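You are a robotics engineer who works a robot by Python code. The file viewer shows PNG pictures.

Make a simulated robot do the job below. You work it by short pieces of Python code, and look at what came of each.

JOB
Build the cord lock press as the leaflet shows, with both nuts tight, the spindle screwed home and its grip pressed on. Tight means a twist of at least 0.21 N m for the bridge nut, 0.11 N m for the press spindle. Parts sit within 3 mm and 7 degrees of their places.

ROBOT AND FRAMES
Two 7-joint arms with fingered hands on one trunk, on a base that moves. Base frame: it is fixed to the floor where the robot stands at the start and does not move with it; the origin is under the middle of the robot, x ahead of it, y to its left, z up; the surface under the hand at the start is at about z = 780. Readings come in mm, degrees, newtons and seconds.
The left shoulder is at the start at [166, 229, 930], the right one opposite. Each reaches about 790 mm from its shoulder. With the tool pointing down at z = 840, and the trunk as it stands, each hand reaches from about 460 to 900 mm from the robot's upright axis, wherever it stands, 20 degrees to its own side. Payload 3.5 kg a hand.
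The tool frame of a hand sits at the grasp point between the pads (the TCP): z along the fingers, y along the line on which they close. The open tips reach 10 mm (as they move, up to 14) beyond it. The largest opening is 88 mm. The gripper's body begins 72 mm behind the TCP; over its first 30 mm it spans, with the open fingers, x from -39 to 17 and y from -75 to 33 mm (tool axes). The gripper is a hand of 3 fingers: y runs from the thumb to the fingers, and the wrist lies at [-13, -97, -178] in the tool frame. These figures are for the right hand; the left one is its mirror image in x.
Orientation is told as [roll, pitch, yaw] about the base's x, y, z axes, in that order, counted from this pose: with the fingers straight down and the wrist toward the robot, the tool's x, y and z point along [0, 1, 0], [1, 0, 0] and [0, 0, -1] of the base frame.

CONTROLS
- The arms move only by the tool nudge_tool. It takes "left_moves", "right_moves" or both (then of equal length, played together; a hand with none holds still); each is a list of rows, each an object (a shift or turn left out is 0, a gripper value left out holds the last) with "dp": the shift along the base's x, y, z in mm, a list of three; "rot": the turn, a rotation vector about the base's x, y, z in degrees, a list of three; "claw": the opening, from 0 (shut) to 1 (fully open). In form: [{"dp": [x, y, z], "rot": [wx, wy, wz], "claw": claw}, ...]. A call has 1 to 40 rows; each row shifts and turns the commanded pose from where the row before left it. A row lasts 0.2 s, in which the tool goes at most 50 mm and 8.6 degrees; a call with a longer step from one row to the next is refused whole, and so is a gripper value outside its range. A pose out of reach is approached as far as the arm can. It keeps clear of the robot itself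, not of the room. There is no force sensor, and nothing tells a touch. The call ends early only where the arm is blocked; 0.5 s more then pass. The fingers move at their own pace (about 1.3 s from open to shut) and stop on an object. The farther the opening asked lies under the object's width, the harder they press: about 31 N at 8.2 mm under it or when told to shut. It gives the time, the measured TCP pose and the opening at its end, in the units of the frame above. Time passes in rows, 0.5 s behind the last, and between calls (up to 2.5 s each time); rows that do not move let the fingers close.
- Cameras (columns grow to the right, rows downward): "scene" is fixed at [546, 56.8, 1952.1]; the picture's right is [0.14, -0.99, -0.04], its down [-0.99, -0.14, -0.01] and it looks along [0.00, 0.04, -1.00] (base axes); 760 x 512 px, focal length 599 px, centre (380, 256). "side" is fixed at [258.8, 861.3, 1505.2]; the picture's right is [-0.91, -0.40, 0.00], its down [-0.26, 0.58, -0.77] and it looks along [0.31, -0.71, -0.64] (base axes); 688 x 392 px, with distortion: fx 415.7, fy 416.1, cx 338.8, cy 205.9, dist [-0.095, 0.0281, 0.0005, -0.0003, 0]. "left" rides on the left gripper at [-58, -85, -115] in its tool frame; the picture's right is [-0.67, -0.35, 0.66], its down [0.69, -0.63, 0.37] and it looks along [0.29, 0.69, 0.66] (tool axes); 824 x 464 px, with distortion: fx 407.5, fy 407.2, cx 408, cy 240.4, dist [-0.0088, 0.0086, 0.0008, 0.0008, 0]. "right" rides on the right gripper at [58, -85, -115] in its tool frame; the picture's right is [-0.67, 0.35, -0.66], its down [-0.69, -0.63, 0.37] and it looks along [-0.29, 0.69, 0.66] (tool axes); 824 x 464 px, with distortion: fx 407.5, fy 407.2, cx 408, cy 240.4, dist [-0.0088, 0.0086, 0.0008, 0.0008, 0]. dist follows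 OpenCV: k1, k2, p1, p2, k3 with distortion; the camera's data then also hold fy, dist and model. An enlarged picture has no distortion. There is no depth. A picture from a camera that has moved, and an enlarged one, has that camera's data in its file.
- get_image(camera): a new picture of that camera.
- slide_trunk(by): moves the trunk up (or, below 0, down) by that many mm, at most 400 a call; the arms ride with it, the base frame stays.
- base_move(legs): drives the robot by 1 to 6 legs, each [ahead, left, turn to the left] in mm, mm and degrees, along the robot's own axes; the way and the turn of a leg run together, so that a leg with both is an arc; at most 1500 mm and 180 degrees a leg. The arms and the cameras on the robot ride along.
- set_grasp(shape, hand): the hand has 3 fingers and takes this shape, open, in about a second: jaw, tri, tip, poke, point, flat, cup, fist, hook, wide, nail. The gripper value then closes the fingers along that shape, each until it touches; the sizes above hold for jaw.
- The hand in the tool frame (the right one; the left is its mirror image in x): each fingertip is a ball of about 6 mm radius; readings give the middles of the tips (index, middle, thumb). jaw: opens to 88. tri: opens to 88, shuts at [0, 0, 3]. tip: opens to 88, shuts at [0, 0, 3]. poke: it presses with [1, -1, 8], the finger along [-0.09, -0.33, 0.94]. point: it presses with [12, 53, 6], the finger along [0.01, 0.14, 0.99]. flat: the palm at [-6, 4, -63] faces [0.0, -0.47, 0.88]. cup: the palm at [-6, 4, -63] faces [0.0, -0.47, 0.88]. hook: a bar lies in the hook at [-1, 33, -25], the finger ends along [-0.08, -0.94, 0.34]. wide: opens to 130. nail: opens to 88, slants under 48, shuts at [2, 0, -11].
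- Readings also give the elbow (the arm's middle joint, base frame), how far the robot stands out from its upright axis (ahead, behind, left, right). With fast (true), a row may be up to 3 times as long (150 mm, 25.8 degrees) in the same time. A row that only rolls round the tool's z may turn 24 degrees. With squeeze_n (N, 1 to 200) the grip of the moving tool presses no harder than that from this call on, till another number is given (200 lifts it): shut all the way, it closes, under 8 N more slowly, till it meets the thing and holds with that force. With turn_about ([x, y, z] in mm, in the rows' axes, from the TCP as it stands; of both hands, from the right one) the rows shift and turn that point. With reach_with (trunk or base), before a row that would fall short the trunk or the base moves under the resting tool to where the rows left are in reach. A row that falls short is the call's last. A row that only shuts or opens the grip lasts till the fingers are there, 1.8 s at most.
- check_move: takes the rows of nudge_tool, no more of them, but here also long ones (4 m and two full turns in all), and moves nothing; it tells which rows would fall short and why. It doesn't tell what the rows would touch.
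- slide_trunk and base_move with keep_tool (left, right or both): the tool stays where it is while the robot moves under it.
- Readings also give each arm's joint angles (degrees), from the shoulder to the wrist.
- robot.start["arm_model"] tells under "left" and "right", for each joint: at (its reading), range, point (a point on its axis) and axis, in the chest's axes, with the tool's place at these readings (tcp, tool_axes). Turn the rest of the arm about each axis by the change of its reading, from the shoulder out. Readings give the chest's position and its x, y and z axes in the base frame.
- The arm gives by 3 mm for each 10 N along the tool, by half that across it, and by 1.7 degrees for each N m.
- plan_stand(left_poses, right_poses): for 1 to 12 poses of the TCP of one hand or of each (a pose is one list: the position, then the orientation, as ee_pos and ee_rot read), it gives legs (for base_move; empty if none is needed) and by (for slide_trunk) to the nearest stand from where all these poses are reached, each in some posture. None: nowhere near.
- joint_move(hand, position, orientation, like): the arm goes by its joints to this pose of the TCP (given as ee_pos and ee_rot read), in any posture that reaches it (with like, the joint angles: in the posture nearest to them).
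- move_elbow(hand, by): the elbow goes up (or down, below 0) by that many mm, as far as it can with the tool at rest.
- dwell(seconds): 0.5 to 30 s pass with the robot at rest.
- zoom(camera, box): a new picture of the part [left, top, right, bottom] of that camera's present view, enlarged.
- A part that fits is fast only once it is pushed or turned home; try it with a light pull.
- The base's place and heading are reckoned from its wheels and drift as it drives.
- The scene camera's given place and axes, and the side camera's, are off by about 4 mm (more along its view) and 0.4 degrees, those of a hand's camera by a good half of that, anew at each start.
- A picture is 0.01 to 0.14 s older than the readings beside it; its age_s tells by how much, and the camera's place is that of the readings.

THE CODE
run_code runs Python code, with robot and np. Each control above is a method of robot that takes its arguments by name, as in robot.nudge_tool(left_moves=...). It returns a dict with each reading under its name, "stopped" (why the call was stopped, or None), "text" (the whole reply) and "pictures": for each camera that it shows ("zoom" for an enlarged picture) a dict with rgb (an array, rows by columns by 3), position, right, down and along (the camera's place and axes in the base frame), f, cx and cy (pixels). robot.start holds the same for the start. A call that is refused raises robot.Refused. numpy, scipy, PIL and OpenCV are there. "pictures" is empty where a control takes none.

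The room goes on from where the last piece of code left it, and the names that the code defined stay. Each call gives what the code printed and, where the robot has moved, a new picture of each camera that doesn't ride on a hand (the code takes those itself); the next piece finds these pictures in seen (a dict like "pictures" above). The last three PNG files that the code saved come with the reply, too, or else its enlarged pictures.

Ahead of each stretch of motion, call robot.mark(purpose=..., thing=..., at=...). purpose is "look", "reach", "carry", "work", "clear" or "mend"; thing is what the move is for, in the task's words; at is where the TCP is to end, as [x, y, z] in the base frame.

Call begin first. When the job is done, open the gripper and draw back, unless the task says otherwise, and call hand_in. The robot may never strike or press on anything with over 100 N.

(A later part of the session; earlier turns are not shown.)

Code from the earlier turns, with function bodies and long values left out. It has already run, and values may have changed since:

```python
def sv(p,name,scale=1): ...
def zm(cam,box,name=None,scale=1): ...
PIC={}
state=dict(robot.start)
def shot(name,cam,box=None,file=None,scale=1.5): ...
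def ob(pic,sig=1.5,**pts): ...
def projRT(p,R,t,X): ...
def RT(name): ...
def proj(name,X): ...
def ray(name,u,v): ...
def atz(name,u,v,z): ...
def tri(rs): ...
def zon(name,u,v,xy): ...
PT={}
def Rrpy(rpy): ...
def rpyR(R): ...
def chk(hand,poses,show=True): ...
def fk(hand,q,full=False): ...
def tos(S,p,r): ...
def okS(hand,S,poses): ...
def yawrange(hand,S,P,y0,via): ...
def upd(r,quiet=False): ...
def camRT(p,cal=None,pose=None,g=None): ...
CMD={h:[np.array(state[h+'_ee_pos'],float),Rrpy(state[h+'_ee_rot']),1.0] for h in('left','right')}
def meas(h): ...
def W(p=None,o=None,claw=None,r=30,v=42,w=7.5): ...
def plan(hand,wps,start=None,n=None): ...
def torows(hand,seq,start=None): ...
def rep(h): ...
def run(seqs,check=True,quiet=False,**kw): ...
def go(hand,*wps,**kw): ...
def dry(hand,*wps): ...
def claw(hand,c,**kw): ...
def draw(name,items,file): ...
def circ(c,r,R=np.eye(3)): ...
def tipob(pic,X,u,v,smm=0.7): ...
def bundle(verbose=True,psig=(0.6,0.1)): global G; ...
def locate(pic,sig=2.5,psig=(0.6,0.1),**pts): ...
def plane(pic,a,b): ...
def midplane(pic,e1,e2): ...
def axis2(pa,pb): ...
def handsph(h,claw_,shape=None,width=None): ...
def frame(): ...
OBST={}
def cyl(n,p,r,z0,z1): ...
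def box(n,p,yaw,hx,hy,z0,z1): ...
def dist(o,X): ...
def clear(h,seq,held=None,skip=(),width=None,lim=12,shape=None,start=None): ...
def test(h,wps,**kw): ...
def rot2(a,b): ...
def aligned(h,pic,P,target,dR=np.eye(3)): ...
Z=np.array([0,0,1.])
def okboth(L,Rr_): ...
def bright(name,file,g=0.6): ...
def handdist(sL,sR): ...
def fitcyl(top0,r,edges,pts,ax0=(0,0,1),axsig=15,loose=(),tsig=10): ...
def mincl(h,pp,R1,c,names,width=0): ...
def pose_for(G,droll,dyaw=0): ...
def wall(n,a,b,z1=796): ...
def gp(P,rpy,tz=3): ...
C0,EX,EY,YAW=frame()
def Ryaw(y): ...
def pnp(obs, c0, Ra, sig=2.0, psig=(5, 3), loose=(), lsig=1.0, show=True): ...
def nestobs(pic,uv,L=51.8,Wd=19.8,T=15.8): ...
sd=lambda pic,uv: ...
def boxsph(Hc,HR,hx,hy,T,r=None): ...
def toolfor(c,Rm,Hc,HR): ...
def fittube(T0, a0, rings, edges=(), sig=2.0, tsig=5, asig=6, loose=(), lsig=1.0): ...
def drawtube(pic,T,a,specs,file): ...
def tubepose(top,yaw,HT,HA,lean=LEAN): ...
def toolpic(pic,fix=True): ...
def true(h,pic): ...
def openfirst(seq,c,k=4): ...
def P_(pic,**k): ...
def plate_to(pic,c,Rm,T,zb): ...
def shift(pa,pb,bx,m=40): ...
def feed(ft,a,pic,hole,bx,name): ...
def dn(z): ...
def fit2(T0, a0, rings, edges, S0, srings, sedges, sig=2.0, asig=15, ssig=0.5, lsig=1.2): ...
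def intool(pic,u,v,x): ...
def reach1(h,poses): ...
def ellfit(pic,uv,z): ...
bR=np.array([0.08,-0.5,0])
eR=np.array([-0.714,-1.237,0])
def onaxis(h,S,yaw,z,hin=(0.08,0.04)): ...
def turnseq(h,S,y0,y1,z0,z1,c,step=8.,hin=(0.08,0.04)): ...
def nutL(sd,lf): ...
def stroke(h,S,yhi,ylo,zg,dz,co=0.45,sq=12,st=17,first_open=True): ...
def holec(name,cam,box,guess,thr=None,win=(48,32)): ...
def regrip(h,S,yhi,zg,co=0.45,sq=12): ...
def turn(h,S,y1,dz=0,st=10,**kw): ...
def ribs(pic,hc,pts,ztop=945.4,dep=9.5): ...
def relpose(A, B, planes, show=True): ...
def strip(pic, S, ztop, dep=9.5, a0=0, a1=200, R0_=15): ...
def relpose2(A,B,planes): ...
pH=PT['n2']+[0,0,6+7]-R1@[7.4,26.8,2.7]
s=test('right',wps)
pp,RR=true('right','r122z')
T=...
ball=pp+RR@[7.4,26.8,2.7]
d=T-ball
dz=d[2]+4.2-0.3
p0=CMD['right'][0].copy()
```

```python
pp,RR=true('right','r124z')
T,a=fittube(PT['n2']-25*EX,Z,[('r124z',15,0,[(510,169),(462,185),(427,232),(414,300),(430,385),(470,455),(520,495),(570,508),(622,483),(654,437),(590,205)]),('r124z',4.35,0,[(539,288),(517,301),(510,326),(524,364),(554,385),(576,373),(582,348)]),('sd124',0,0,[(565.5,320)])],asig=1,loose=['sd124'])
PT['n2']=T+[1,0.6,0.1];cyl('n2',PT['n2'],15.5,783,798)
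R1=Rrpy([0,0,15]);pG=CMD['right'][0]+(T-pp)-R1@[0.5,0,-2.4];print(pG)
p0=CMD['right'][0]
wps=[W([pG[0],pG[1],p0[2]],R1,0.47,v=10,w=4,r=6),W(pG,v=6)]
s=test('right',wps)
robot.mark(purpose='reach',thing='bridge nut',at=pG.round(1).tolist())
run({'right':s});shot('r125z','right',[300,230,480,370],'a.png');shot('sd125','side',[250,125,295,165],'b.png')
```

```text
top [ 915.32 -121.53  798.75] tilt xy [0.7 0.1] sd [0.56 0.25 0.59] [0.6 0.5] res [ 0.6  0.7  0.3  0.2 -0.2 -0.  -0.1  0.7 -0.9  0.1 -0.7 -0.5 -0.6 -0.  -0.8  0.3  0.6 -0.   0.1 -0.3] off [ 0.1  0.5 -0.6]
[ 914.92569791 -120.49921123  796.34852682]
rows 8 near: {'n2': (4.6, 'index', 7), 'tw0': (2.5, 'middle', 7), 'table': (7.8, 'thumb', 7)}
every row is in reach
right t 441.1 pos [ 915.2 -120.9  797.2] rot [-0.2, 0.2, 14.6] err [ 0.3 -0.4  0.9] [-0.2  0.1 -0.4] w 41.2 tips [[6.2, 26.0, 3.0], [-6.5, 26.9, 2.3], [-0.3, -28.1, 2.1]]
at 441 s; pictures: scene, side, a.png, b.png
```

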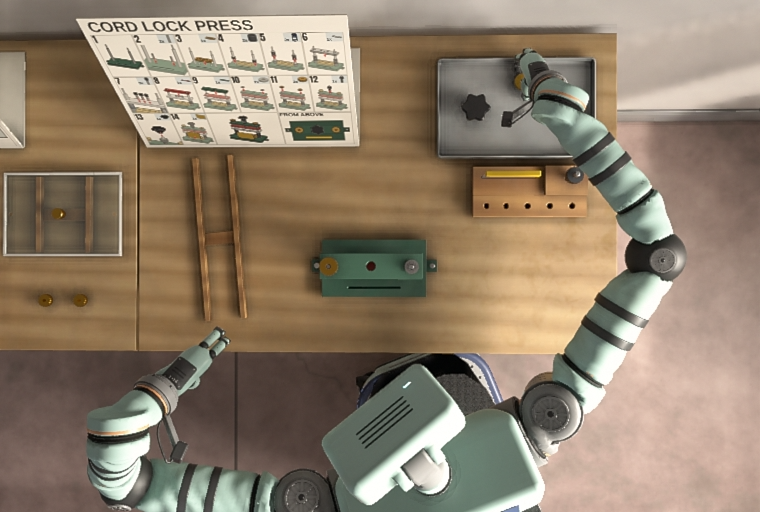

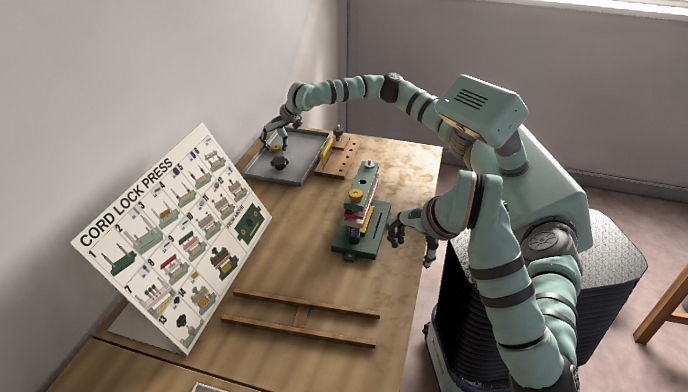

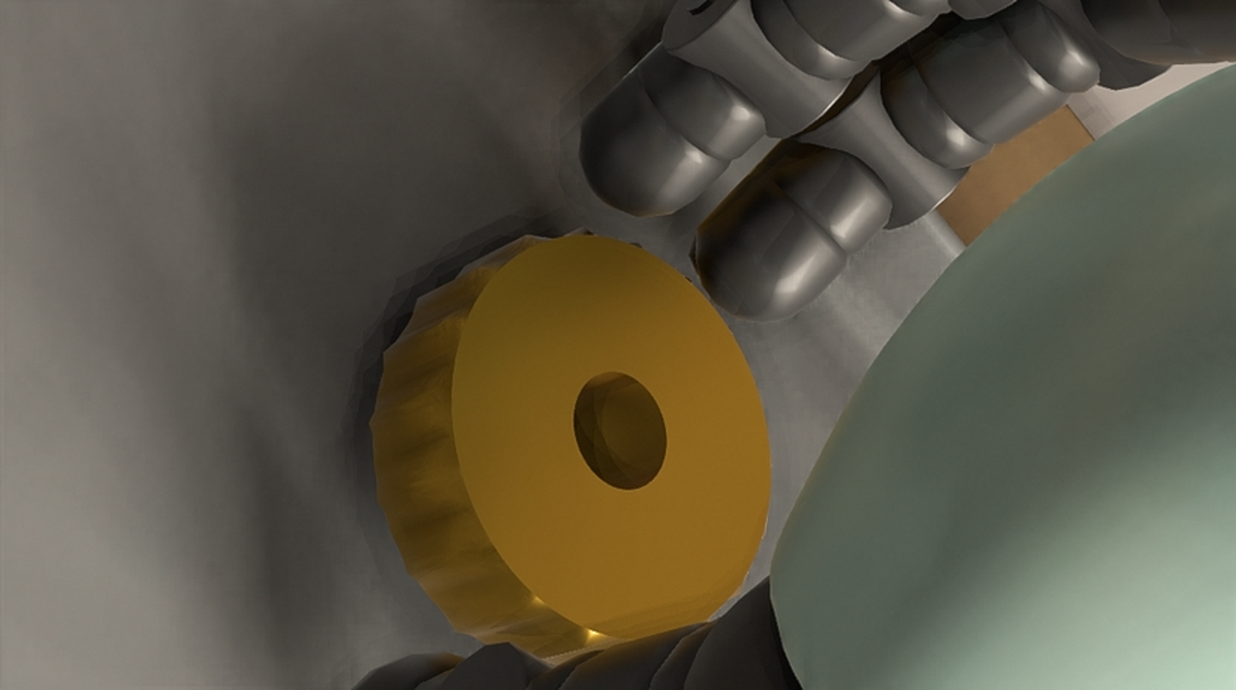

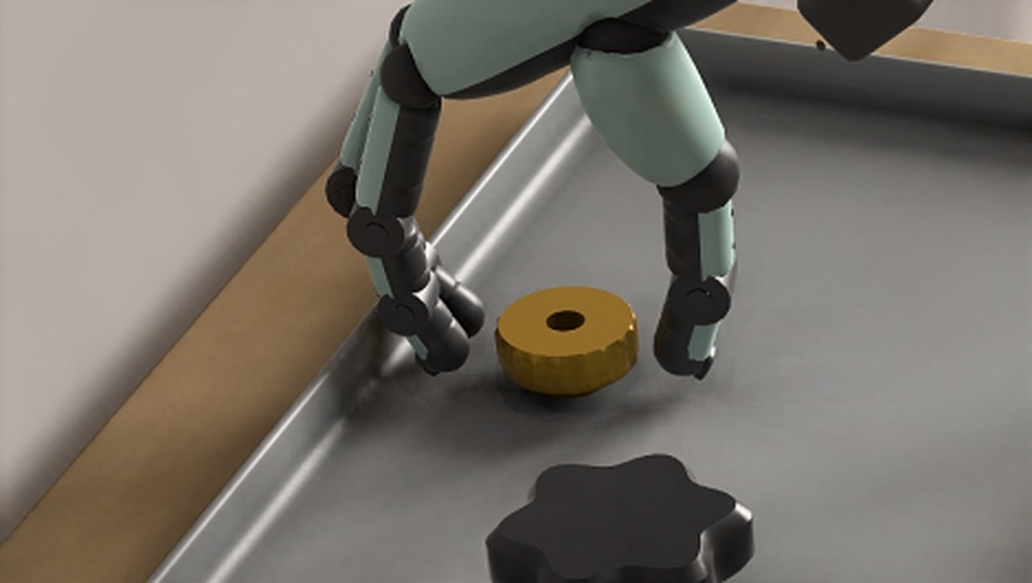

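```python
claw('right',0,squeeze_n=12)
OBST.pop('n2',None)
SR=np.array([536.15,42.0,943.35])
for y in (155,150,145,140):
    print(y,reach1('right',[([820,-80,900],[0,0,40]),([680,10,975],[0,0,90])]+[onaxis('right',SR,yy,950) for yy in list(range(y,39,-20))+[30,25,20,15,10,5,0,-10]]))
shot('r126z','right',[300,230,480,370],'a.png')
```

```text
right t 442.6 pos [ 915.9 -120.2  794.8] rot [-0.2, 0.3, 14.7] err [ 1.   0.3 -1.5] [-0.3  0.2 -0.3] w 27.0 tips [[7.0, 17.6, 3.0], [-6.7, 16.9, 3.2], [-0.2, -18.6, 3.2]]
155 row 3, 4, 15, 16 joint 5 at its end (1  short by 60.0 mm
150 row 3, 4, 15, 16 joint 5 at its end (1  short by 49.0 mm
145 row 3, 4, 13, 15, 16 joint 5 at its end (1  short by 34.0 mm
140 row 3, 15, 16 joint 5 at its end (1  short by 14.0 mm
at 443 s; pictures: scene, side, a.png
```

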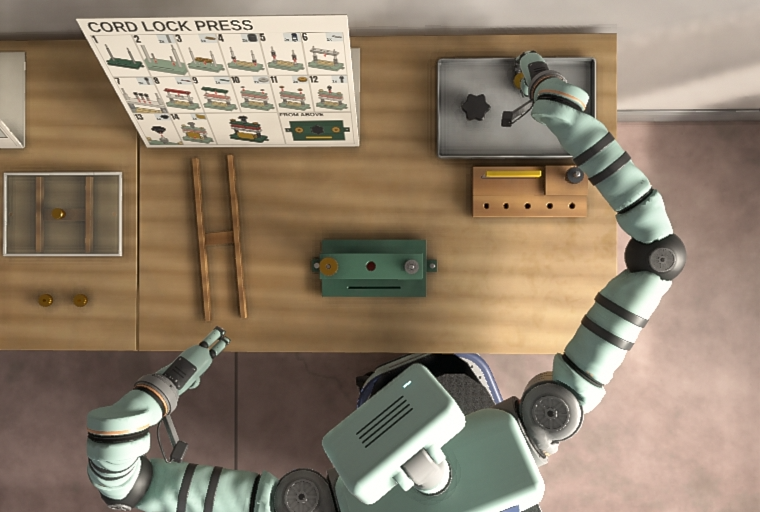

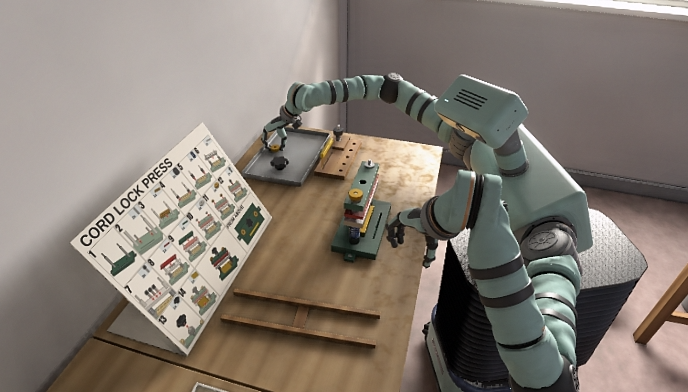

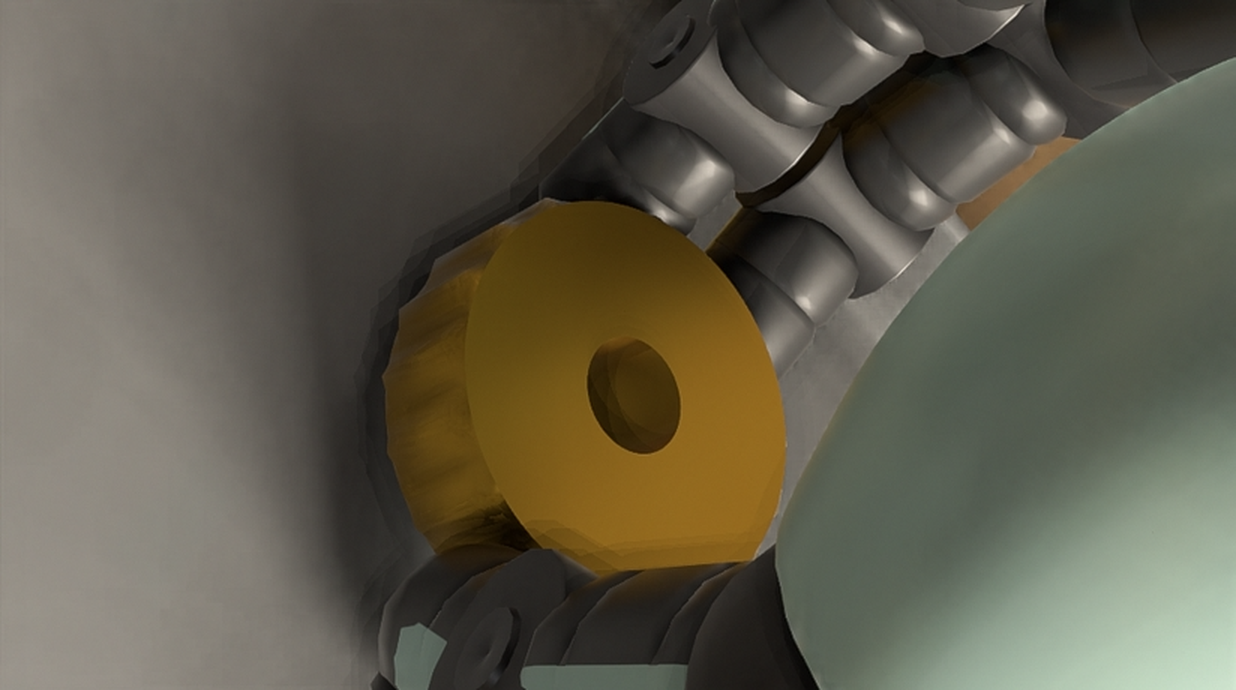

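```python
for y in (140,135,130):
    pT,R1=onaxis('right',SR,y,959.8)
    wps=[W(CMD['right'][0]+[-8,3,55],None,r=40,v=22),W([690,-10,980],[0,0,y-35],r=70,v=40,w=8),W(pT+[12,0,14],R1,r=14,v=30,w=7),W(pT,v=8)]
    s=test('right',wps,held=[(np.array([0,0,2.5]),16)])
    s2=turnseq('right',SR,y,5,947,947,0,17)
    print(y,robot.check_move(right_moves=torows('right',s+s2))['text'].split('\n')[0][:150])
```

```text
rows 23 near: {'table': (1.2, 'held', 0), 'studR': (-1.7, 'held', 22), 'wR': (10.9, 'held', 22)}
right hand would fall short: row 18, 19, 20 (row 18: joint 5 at its end (1 is at the shoulder); short by 13.0 mm and 3.0 degrees; another posture of the arm reaches the last pose; with reach_with the robot looks for a place from which the rows are in reach)
140 right hand would fall short: row 18, 19, 20, 21, 22, 23, 32 (row 18: joint 5 at its end (1 is at the shoulder); short by 13.0 mm and 3.0 degrees; anot
rows 23 near: {'table': (1.1, 'held', 0), 'studR': (-1.7, 'held', 22), 'wR': (10.9, 'held', 22)}
right hand would fall short: row 20 (row 20: joint 5 at its end (1 is at the shoulder); short by 22.0 mm and 5.0 degrees; another posture of the arm reaches the last pose; with reach_with the robot looks for a place from which the rows are in reach)
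135 right hand would fall short: row 20, 32 (row 20: joint 5 at its end (1 is at the shoulder); short by 22.0 mm and 5.0 degrees; the last pose is in reac
rows 22 near: {'table': (1.1, 'held', 0), 'studR': (-1.7, 'held', 21), 'wR': (10.9, 'held', 21)}
every row is in reach
130 right hand would fall short: row 31 (row 31: the arm would meet the robot's body; short by 0.0 mm and 3.0 degrees; the last pose is in reach with the
at 443 s; pictures: scene, side
```

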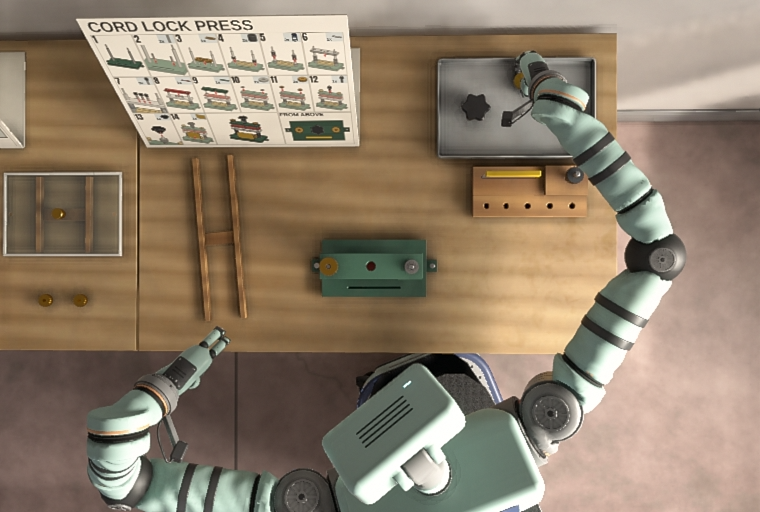

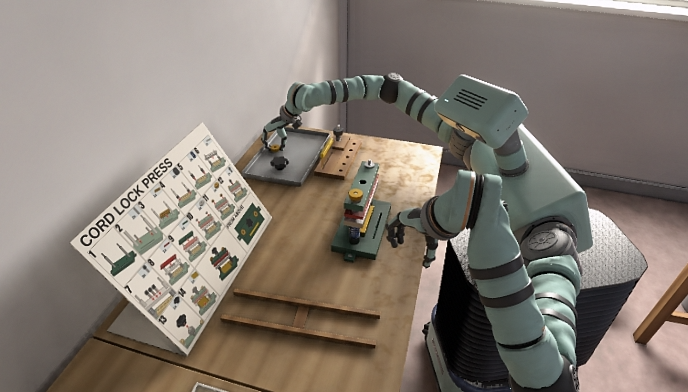

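```python
y=128;pT,R1=onaxis('right',SR,y,959.8)
wps=[W(CMD['right'][0]+[-8,3,55],None,r=40,v=22),W([690,-10,980],[0,0,y-35],r=70,v=40,w=8),W(pT+[12,0,14],R1,r=14,v=30,w=7),W(pT,v=8)]
robot.mark(purpose='carry',thing='bridge nut',at=[536.1,42,947])
go('right',*wps)
shot('r127z','right',[280,230,480,390],'a.png');shot('sd127','side',[352,140,392,175],'b.png');shot('l127','left',None,'c.png')
```

```text
right t 447.4 pos [534.9  42.9 959.1] rot [0.1, 0.0, 127.7] err [ 0.1 -0.2 -0.7] [-0.1  0.1 -0.3] w 22.5 tips [[7.0, 17.6, 3.0], [-7.7, 17.6, 2.3], [-1.2, -19.4, 3.5]]
at 447 s; pictures: scene, side, a.png, b.png, c.png
```

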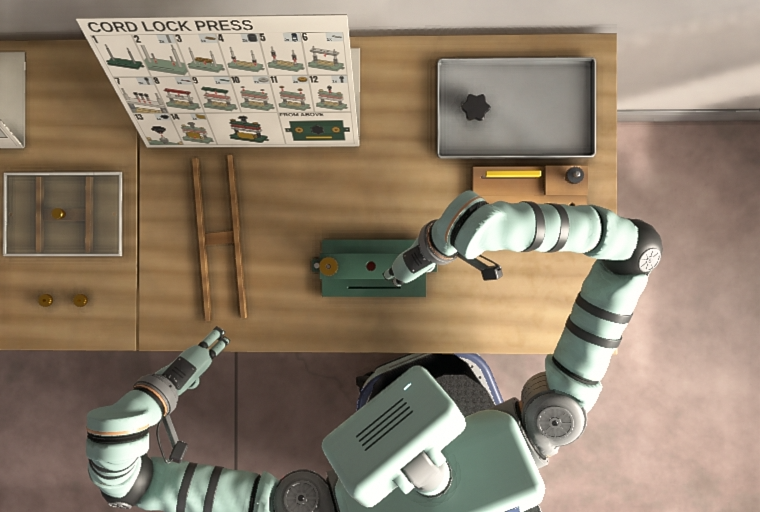

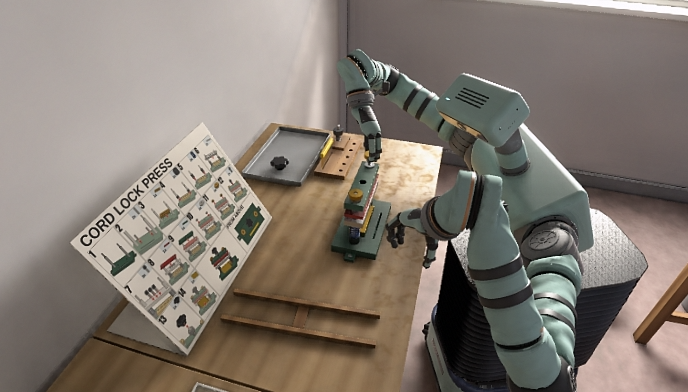

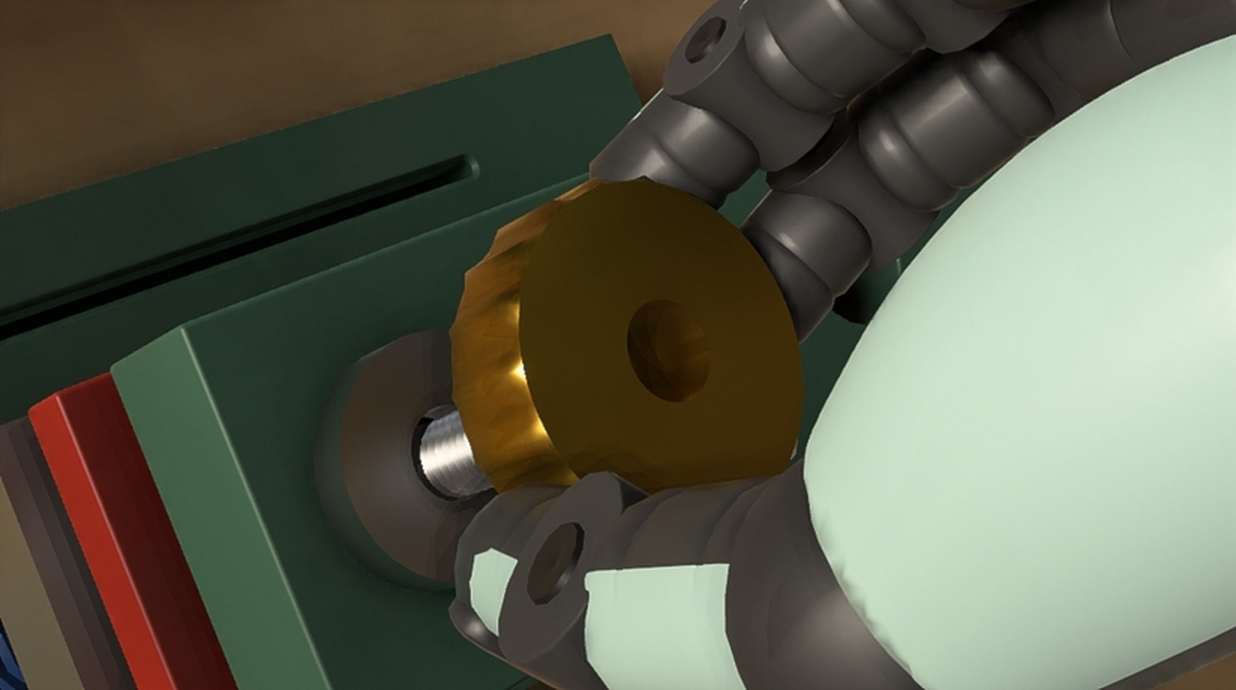

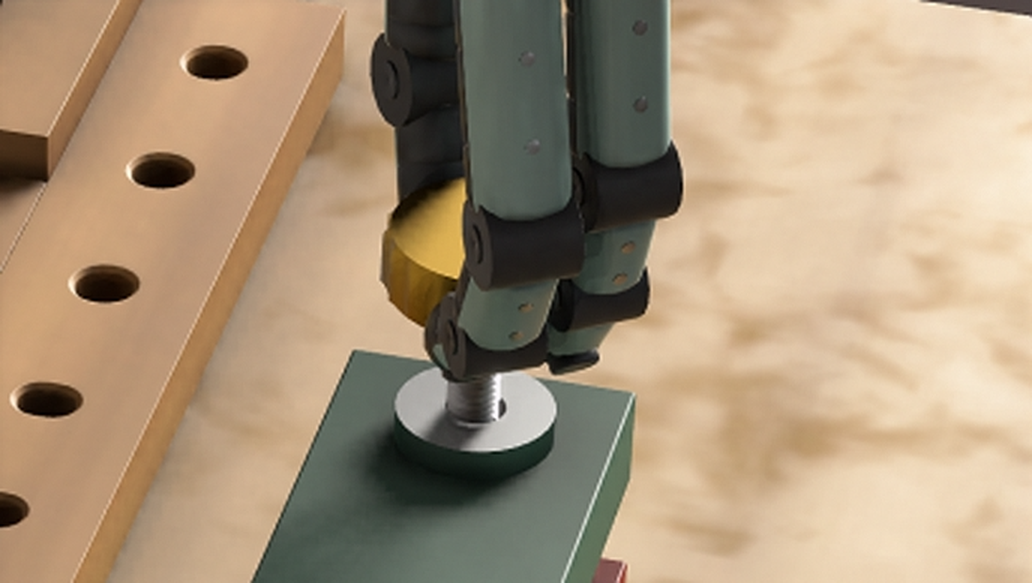

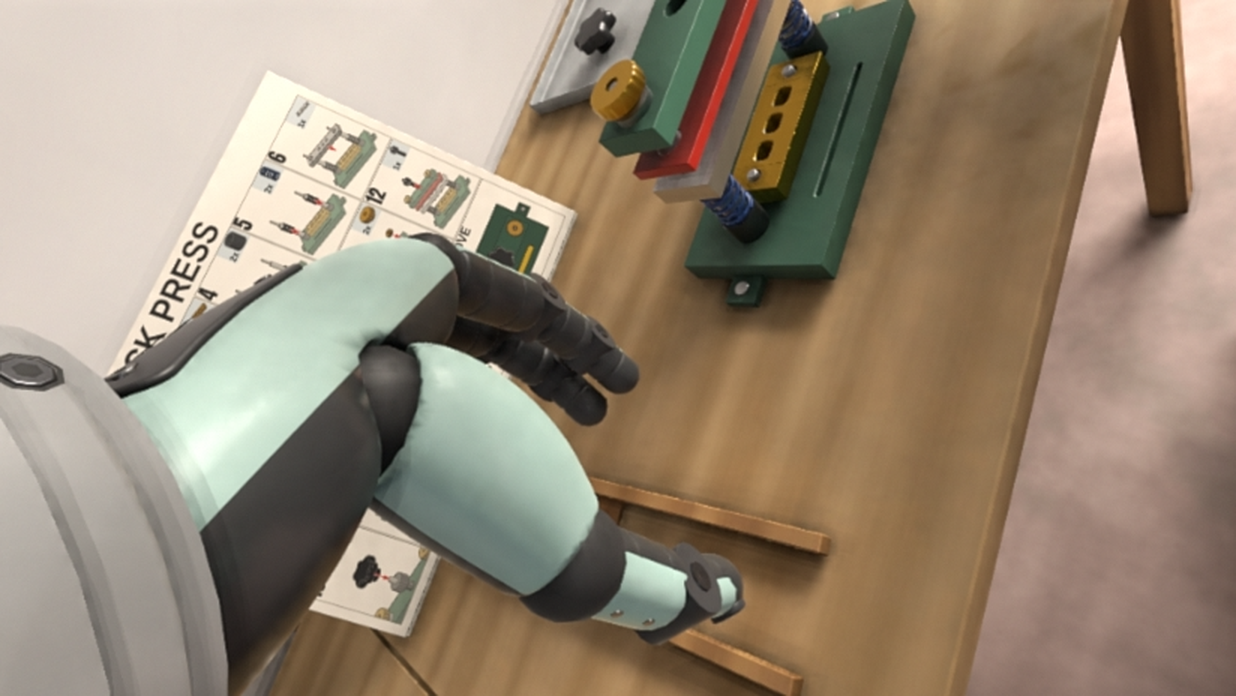

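```python
pp,RR=true('right','r127z')
rings=[('r127z',15,0,[(630,180),(575,197),(535,245),(519,320),(529,395),(558,455),(795,445),(803,380),(787,305),(748,240),(690,194)]),
('r127z',4.35,0,[(660,299),(636,312),(627,345),(641,383),(676,403),(701,389),(711,357),(696,317)]),
('sd127',15,0,[(460,178),(425,191),(398,212),(389,235),(400,256),(425,270),(455,280)])]
se=[('sd127',4,[(447,385),(446,408),(502,380),(500,405)]),('r127z',4,[(455,411),(440,416),(488,488),(470,496)])]
sr=[('r127z',4,12.9,[(424,432),(419,452),(426,478),(445,494)]),('sd127',4,12.9,[(473,423)])]
T,a,S,of=fit2(pp+RR@[0.5,1.5,-3],Z,rings,[],SR,sr,se,ssig=0.3)
print(T-15*a-S, RR.T@(T-pp-of['right']),RR.T@a, pp+of['right']-CMD['right'][0], bR+Rrpy([0,0,128])@eR)
Ba=rot2(Z,a);draw('sd127',[(circ(T-d*a,r,Ba),'red') for r,d in [(15,0),(15,10)]]+[(circ(S-[0,0,12.9],4),'yellow'),(circ(S-[0,0,12.9],12),'yellow')],'b.png')
o=of['right'];draw('r127z',[(circ(T-o-d*a,r,Ba),'red') for r,d in [(15,0),(15,10)]]+[(circ(S-o-[0,0,12.9],4),'yellow'),(circ(S-o-[0,0,12.9],12),'yellow')],'a.png')
```

```text
top [534.21  43.15 962.44] tilt [ 0.2 -1.1] [0.7 0.5] stud [536.01  41.98 943.34] T-S [-1.81  1.17 19.1 ] sd [0.11 0.22 0.23] cam off {'right': [2.12, 0.83, -0.56]}
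res [-0.2  0.6  0.4 -0.3  0.3  0.2  0.2  0.1 -0.  -0.4 -0.5  0.4  0.1  0.1  0.2  0.5  0.1  0.9  0.9  1.3 -0.6 -1.4  0.4  1.  -0.2 -0.4] [-0.   0.2  0.3 -0.5 -0.1  0.2  0.1  0.2 -0.1 -0.5  0.1 -0.6  0.1]
[-1.86482117  1.45334724  4.10186939] [ 1.72530017  1.4424413  -3.16615355] [ 0.01029117 -0.01826767 -0.99978017] [ 1.61705344  0.00160187 -0.52958656] [ 1.40421292 -1.03518701  0.        ]
at 447 s; pictures: b.png, a.png
```

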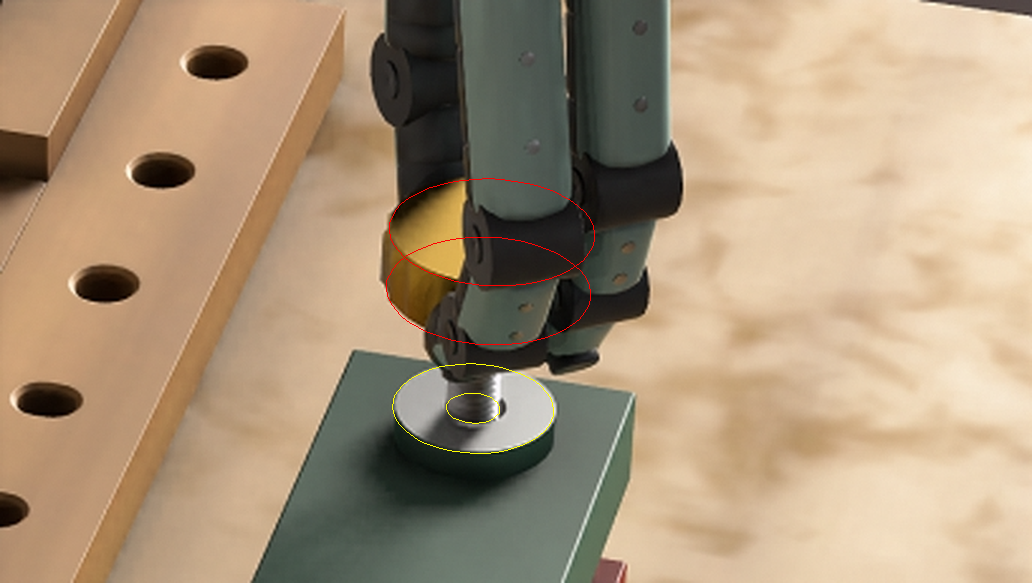

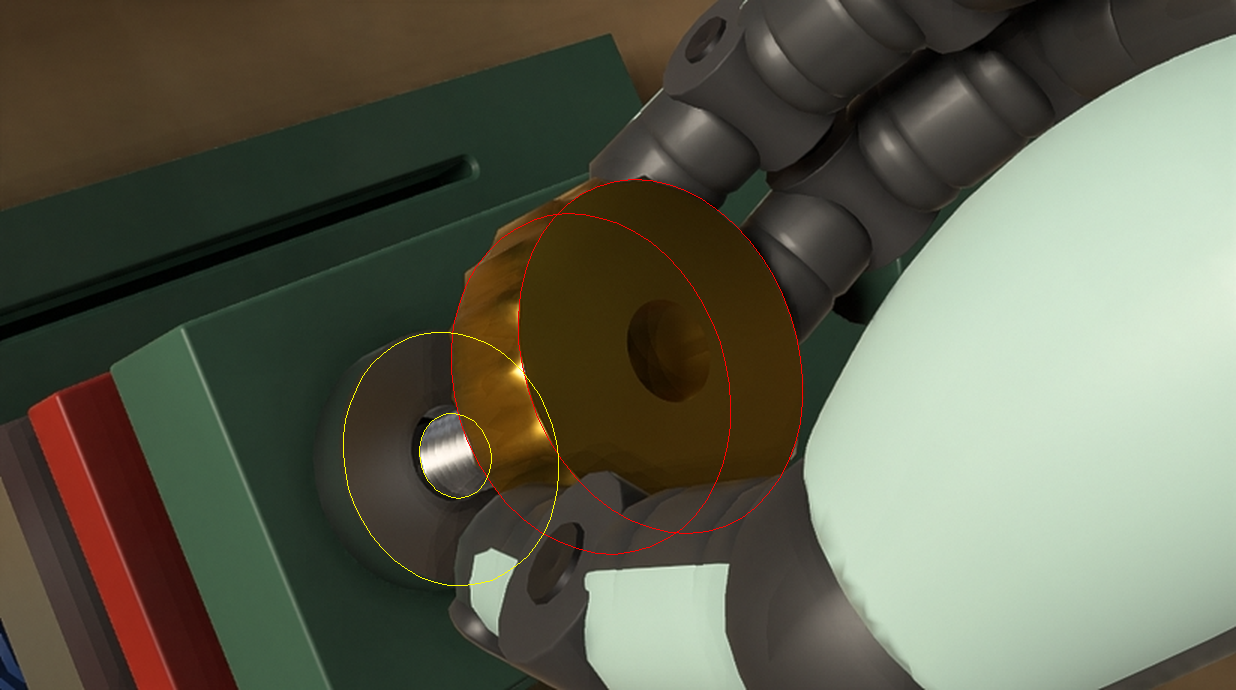

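```python
p0=CMD['right'][0]+[1.83,-1.33,0]
go('right',W(p0+[0,0,-1.5],v=1.6,r=0.5),W(p0+[0,0,-7],v=1.8,r=0),W(p0+[0,0,-13.7],v=2.5))
shot('r128z','right',[280,230,480,390],'a.png');shot('sd128','side',[352,140,392,175],'b.png')
SRc=np.array([536.01-0.2,41.98-1.0,943.34]);print(onaxis('right',SRc,128,0,(1.7,1.44))[0],CMD['right'][0])
```

```text
right t 449.6 pos [536.5  41.8 945.7] rot [0.1, 0.0, 127.7] err [-0.2  0.1 -0.4] [-0.1  0.1 -0.3] w 22.4 tips [[7.0, 17.6, 3.0], [-7.7, 17.6, 2.3], [-1.2, -19.4, 3.5]]
[536.63195788  41.92707603   0.        ] [536.6634544  41.7229195 946.1      ]
at 450 s; pictures: scene, side, a.png, b.png
```

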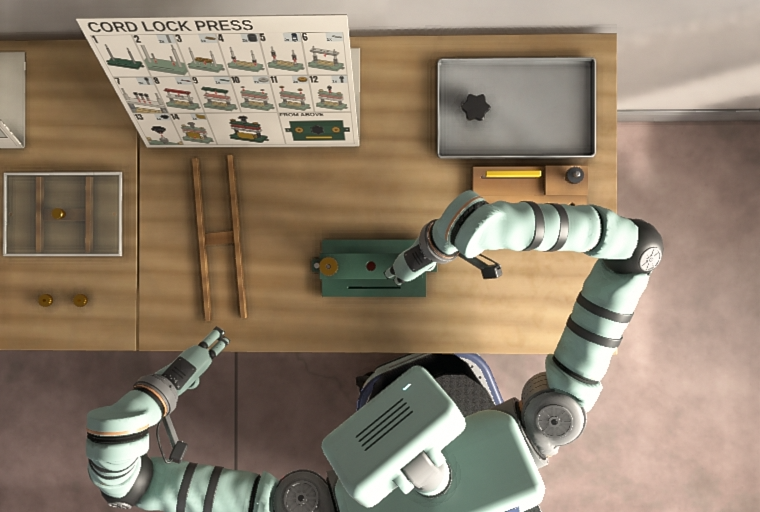

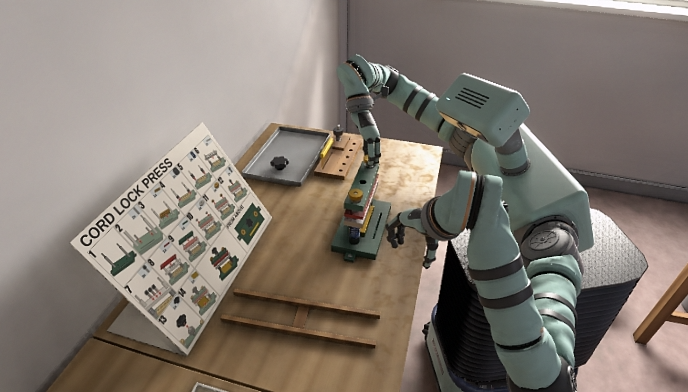

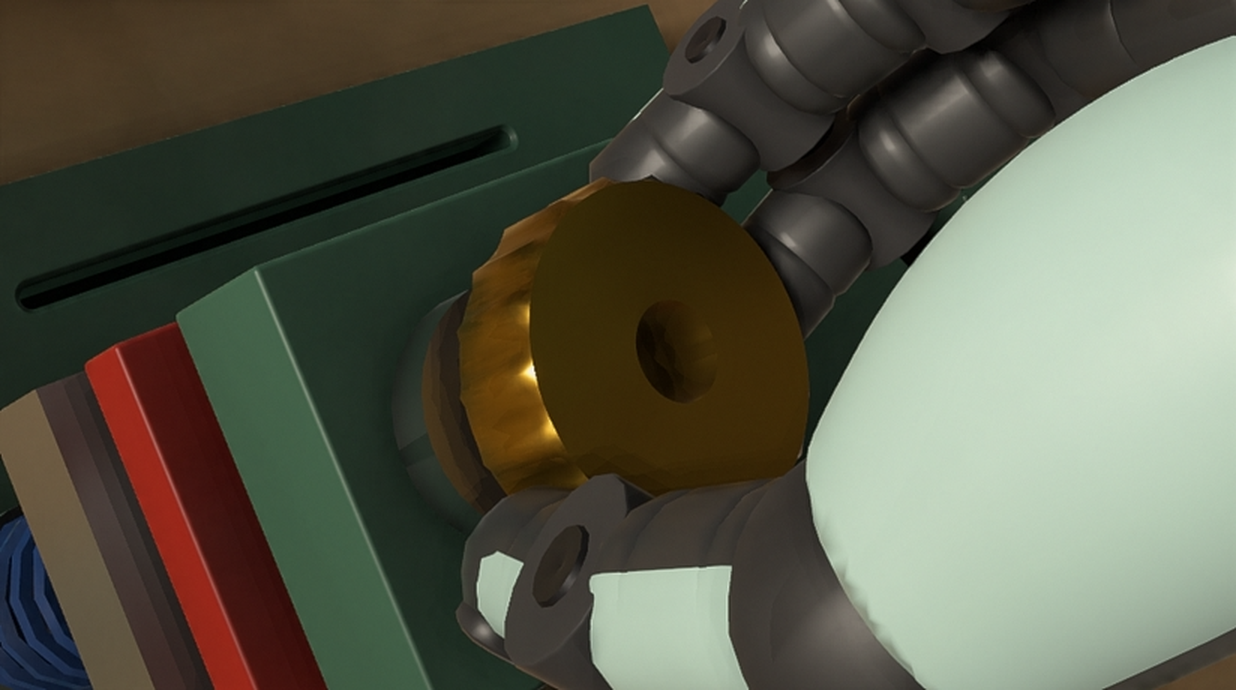

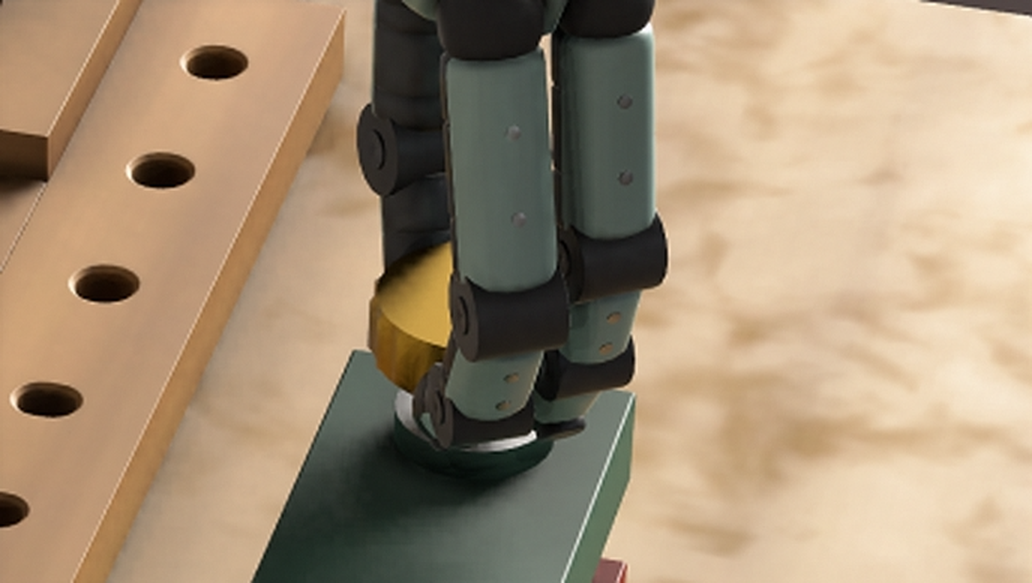

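```python
robot.mark(purpose='work',thing='bridge nut',at=[536.1,42,943])
z0=CMD['right'][0][2]
s=[(*onaxis('right',SRc,128,z0-1,(1.5,1.2)),0.)]+turnseq('right',SRc,128,15,z0-1,z0-1.4,0,12,hin=(1.4,1.2))
run({'right':s})
shot('r129z','right',[280,230,480,390],'a.png');shot('sd129','side',[352,140,392,175],'b.png')
print(proj('sd129',[SR+[0,0,7],SR+[0,0,6],SR+[0,0,2.15]]))
```

```text
right t 452.3 pos [535.3  40.3 945.8] rot [0.1, 0.1, 15.0] err [-0.6 -0.5  1.1] [ 0.1  0.1 -0. ] w 25.4 tips [[7.0, 17.6, 3.0], [-9.1, 16.3, 3.5], [0.6, -19.6, 1.9]]
[[478.43681376 295.05445291]
 [478.11940419 300.79788889]
 [476.90106859 322.84332556]]
at 452 s; pictures: scene, side, a.png, b.png
```

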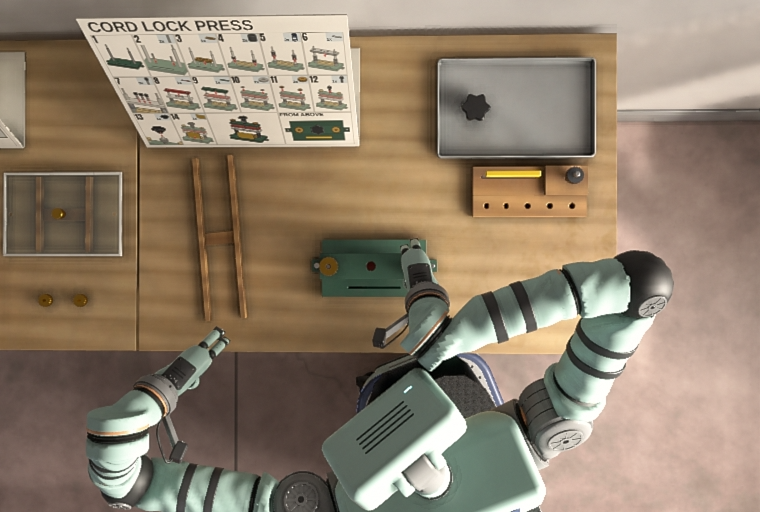

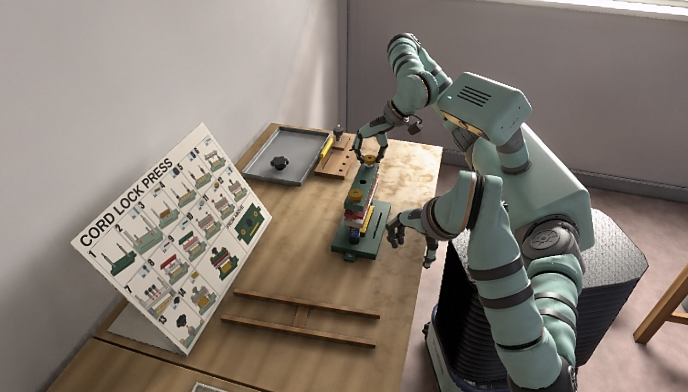

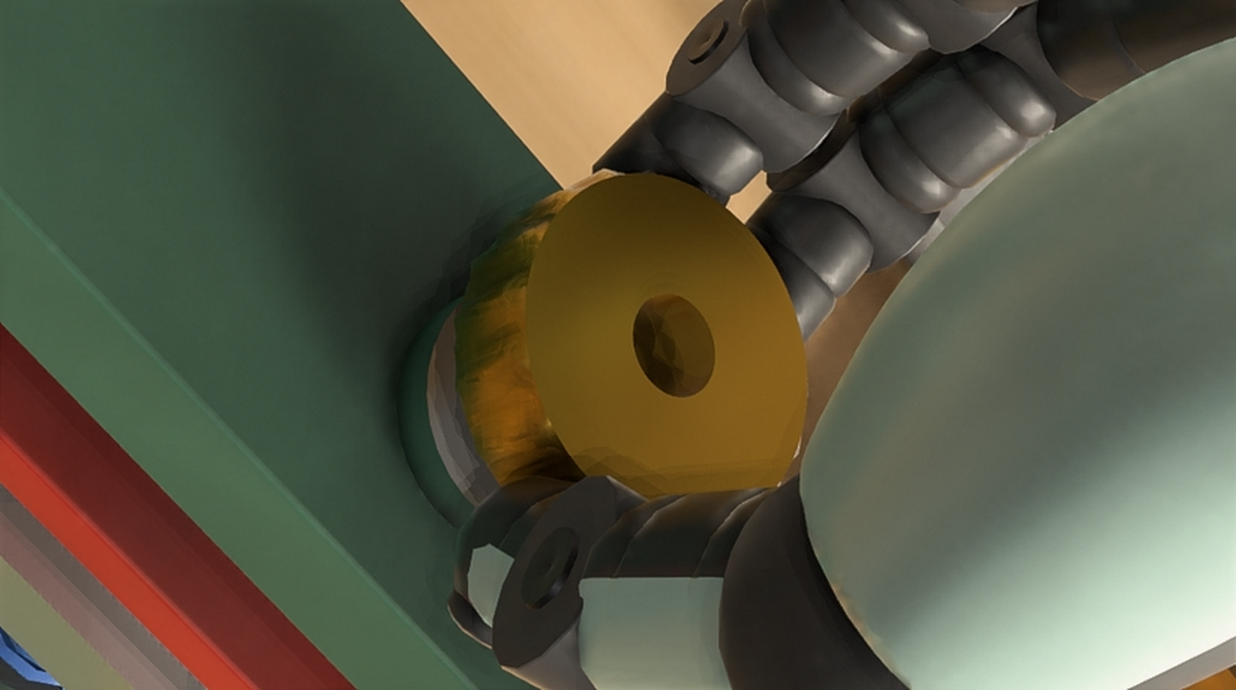

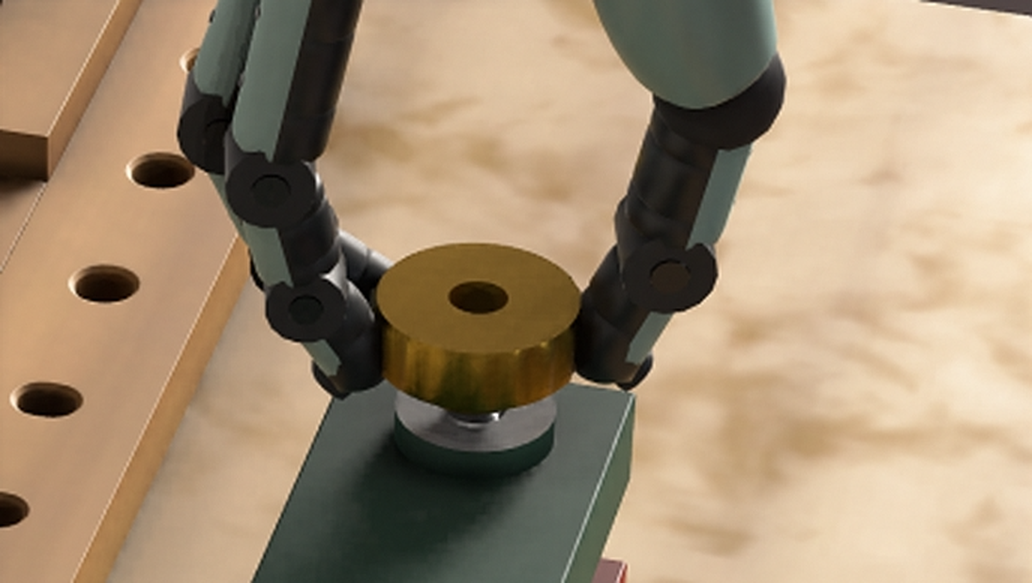

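```python
def strokeseq(h,S,yhi,ylo,zg,dz,co=0.45,st=17):
    p,R,c=CMD[h];y=np.degrees(np.arctan2(R[1,1],R[0,1]))
    seq=[(p,R,co)] if c<co-1e-6 else []
    seq+=turnseq(h,S,y,yhi,p[2],zg,co,21);seq+=[(seq[-1][0],seq[-1][1],0.)]
    return seq+turnseq(h,S,yhi,ylo,zg,zg-dz,0.,st)
def inreach(h,seq): return robot.check_move(**{h+'_moves':torows(h,seq)})['text'].split('\n')[0][:110]
for yh,yl in((128,15),(134,15),(140,15),(128,11)): print(yh,yl,inreach('right',strokeseq('right',SRc,yh,yl,946.7,0.4)))
hl=holec('sd130','side',[352,140,392,175],(478,297),win=(44,27));print(hl)
```

```text
128 15 every row is in reach
134 15 every row is in reach
140 15 every row is in reach
128 11 every row is in reach
(array([478.52875328, 298.10785961]), array([33. , 59.8]))
at 452 s; pictures: scene, side, 1144_zoom.png
```

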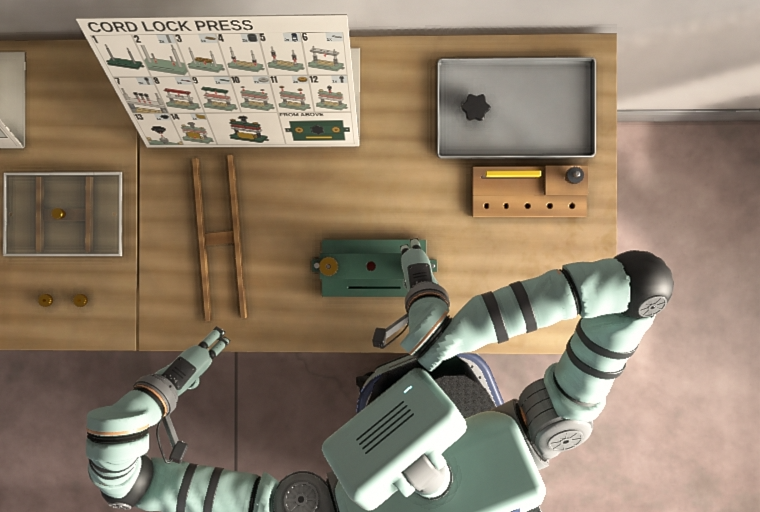

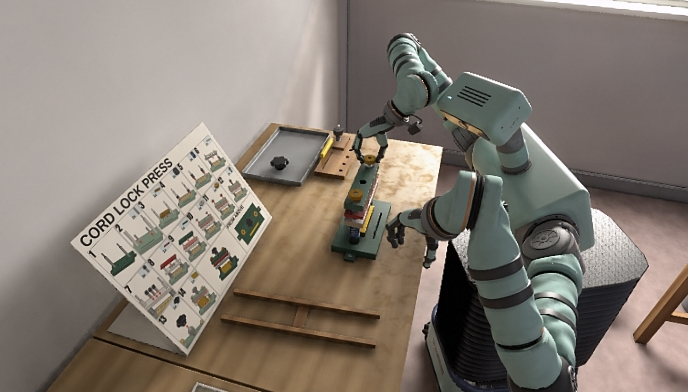

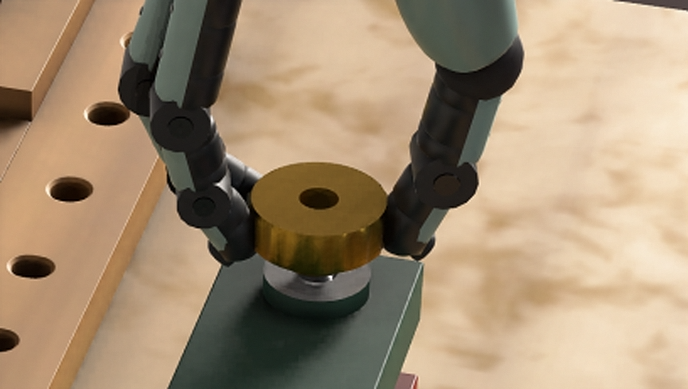

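```python
top=6.72;tot=113
for i in range(10):
    run({'right':strokeseq('right',SRc,136,14,940.3+top,0.42)},squeeze_n=12);tot+=122
    h=holec('sd131','side',[352,140,392,175],hl[0]+[0,2.4],win=(44,27));d=(h[0][1]-hl[0][1])/5.73;top-=d;hl=h;print(i,tot,h,round(d,2),round(top,2),state['right_joint angles'])
    if d<0.25 or d>0.6: break
sv(PIC['sd131'],'c.png',1.5);shot('r131z','right',[330,260,430,360],'b.png')
```

```text
right t 458.2 pos [537.3  42.9 947. ] rot [-0.2, 0.1, 13.6] err [0.6 0.5 0.4] [-0.2  0.  -0.4] w 24.3 tips [[6.6, 15.7, 3.0], [-7.0, 17.2, 3.0], [1.1, -19.7, 2.4]]
0 235 (array([478.39482021, 300.46449566]), array([33.1, 59.5])) 0.41 6.31 [158.3, 66.4, -86.8, 122.7, 137.5, -118.9, 142.9]
right t 464.3 pos [536.8  43.3 946.5] rot [0.0, -0.1, 13.7] err [0.1 0.9 0.3] [ 0.  -0.1 -0.3] w 23.3 tips [[7.2, 16.8, 3.3], [-7.2, 17.1, 3.9], [-0.6, -20.3, 2.7]]
1 357 (array([478.34101582, 303.01351261]), array([32.9, 59.8])) 0.44 5.86 [156.6, 66.3, -85.1, 123.0, 137.6, -120.2, 144.0]
right t 470.1 pos [535.3  42.  945.6] rot [0.1, 0.0, 13.8] err [-1.4 -0.4 -0.1] [ 0.1  0.  -0.2] w 23.1 tips [[7.3, 16.8, 3.6], [-6.8, 16.5, 2.8], [-1.1, -20.0, 1.9]]
2 479 (array([478.03664303, 305.23841286]), array([32.9, 60. ])) 0.39 5.48 [155.1, 66.3, -83.4, 123.1, 138.0, -121.6, 144.9]
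right t 476.2 pos [536.4  43.9 944.8] rot [-0.2, 0.0, 13.8] err [-0.3  1.5 -0.6] [-0.2 -0.  -0.2] w 20.5 tips [[8.3, 14.2, 2.8], [-6.6, 16.1, 4.4], [1.9, -19.8, 3.0]]
3 601 (array([478.00951481, 307.52065086]), array([33.2, 59.9])) 0.4 5.08 [154.1, 66.2, -82.3, 123.1, 138.2, -122.6, 145.4]
right t 481.9 pos [534.6  44.6 943.1] rot [-0.2, 0.0, 13.8] err [-2.1  2.2 -1.9] [-0.2 -0.  -0.2] w 22.5 tips [[8.4, 16.4, 2.7], [-7.7, 17.5, 3.8], [1.3, -18.5, 2.0]]
4 723 (array([477.85198975, 310.13108826]), array([32.8, 59.8])) 0.46 4.62 [155.0, 66.2, -83.0, 123.2, 138.3, -122.2, 145.2]
right t 487.9 pos [536.5  42.9 943. ] rot [-0.2, 0.2, 13.4] err [-0.2  0.5 -1.5] [-0.2  0.1 -0.6] w 24.1 tips [[8.4, 16.4, 2.7], [-6.5, 15.5, 1.5], [0.2, -21.3, 1.9]]
5 845 (array([477.60418224, 312.38498783]), array([32.8, 59.7])) 0.39 4.23 [155.0, 66.2, -83.1, 123.1, 138.4, -122.2, 145.4]
right t 493.8 pos [536.2  44.1 941.9] rot [0.1, -0.1, 13.6] err [-0.5  1.7 -2.2] [ 0.1 -0.1 -0.4] w 21.7 tips [[8.2, 15.8, 3.1], [-6.7, 16.2, 2.5], [-0.2, -21.1, 0.8]]
6 967 (array([477.58106518, 314.6390276 ]), array([33.1, 59.5])) 0.39 3.83 [152.8, 66.1, -81.1, 123.5, 138.0, -123.4, 146.5]
right t 500.1 pos [537.7  42.6 940.8] rot [0.1, -0.3, 13.8] err [ 1.   0.2 -2.9] [ 0.2 -0.3 -0.2] w 21.8 tips [[7.5, 15.9, 3.0], [-8.3, 16.1, 3.4], [-0.9, -21.1, 2.4]]
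7 1089 (array([477.45330048, 316.93393993]), array([33. , 59.6])) 0.4 3.43 [151.0, 65.8, -79.1, 123.7, 138.5, -125.3, 148.0]
right t 506.2 pos [537.2  43.9 940.4] rot [0.0, -0.2, 13.8] err [ 0.5  1.5 -2.9] [ 0.  -0.2 -0.2] w 21.4 tips [[6.4, 14.2, 3.6], [-6.8, 15.6, 3.9], [-0.2, -20.6, 1.4]]
8 1211 (array([477.37638474, 319.18721008]), array([32.8, 59.8])) 0.39 3.04 [153.0, 66.0, -80.2, 123.4, 139.1, -124.9, 147.4]
right t 512.2 pos [536.9  43.5 939.9] rot [-0.2, -0.1, 13.7] err [ 0.2  1.1 -3. ] [-0.2 -0.1 -0.3] w 23.1 tips [[6.9, 15.3, 3.0], [-6.9, 17.0, 3.8], [0.3, -20.3, 1.9]]
9 1333 (array([477.31455231, 321.42518234]), array([32.5, 60.1])) 0.39 2.65 [150.2, 65.4, -77.7, 123.4, 139.8, -127.4, 149.2]
at 512 s; pictures: scene, side, c.png, b.png
```

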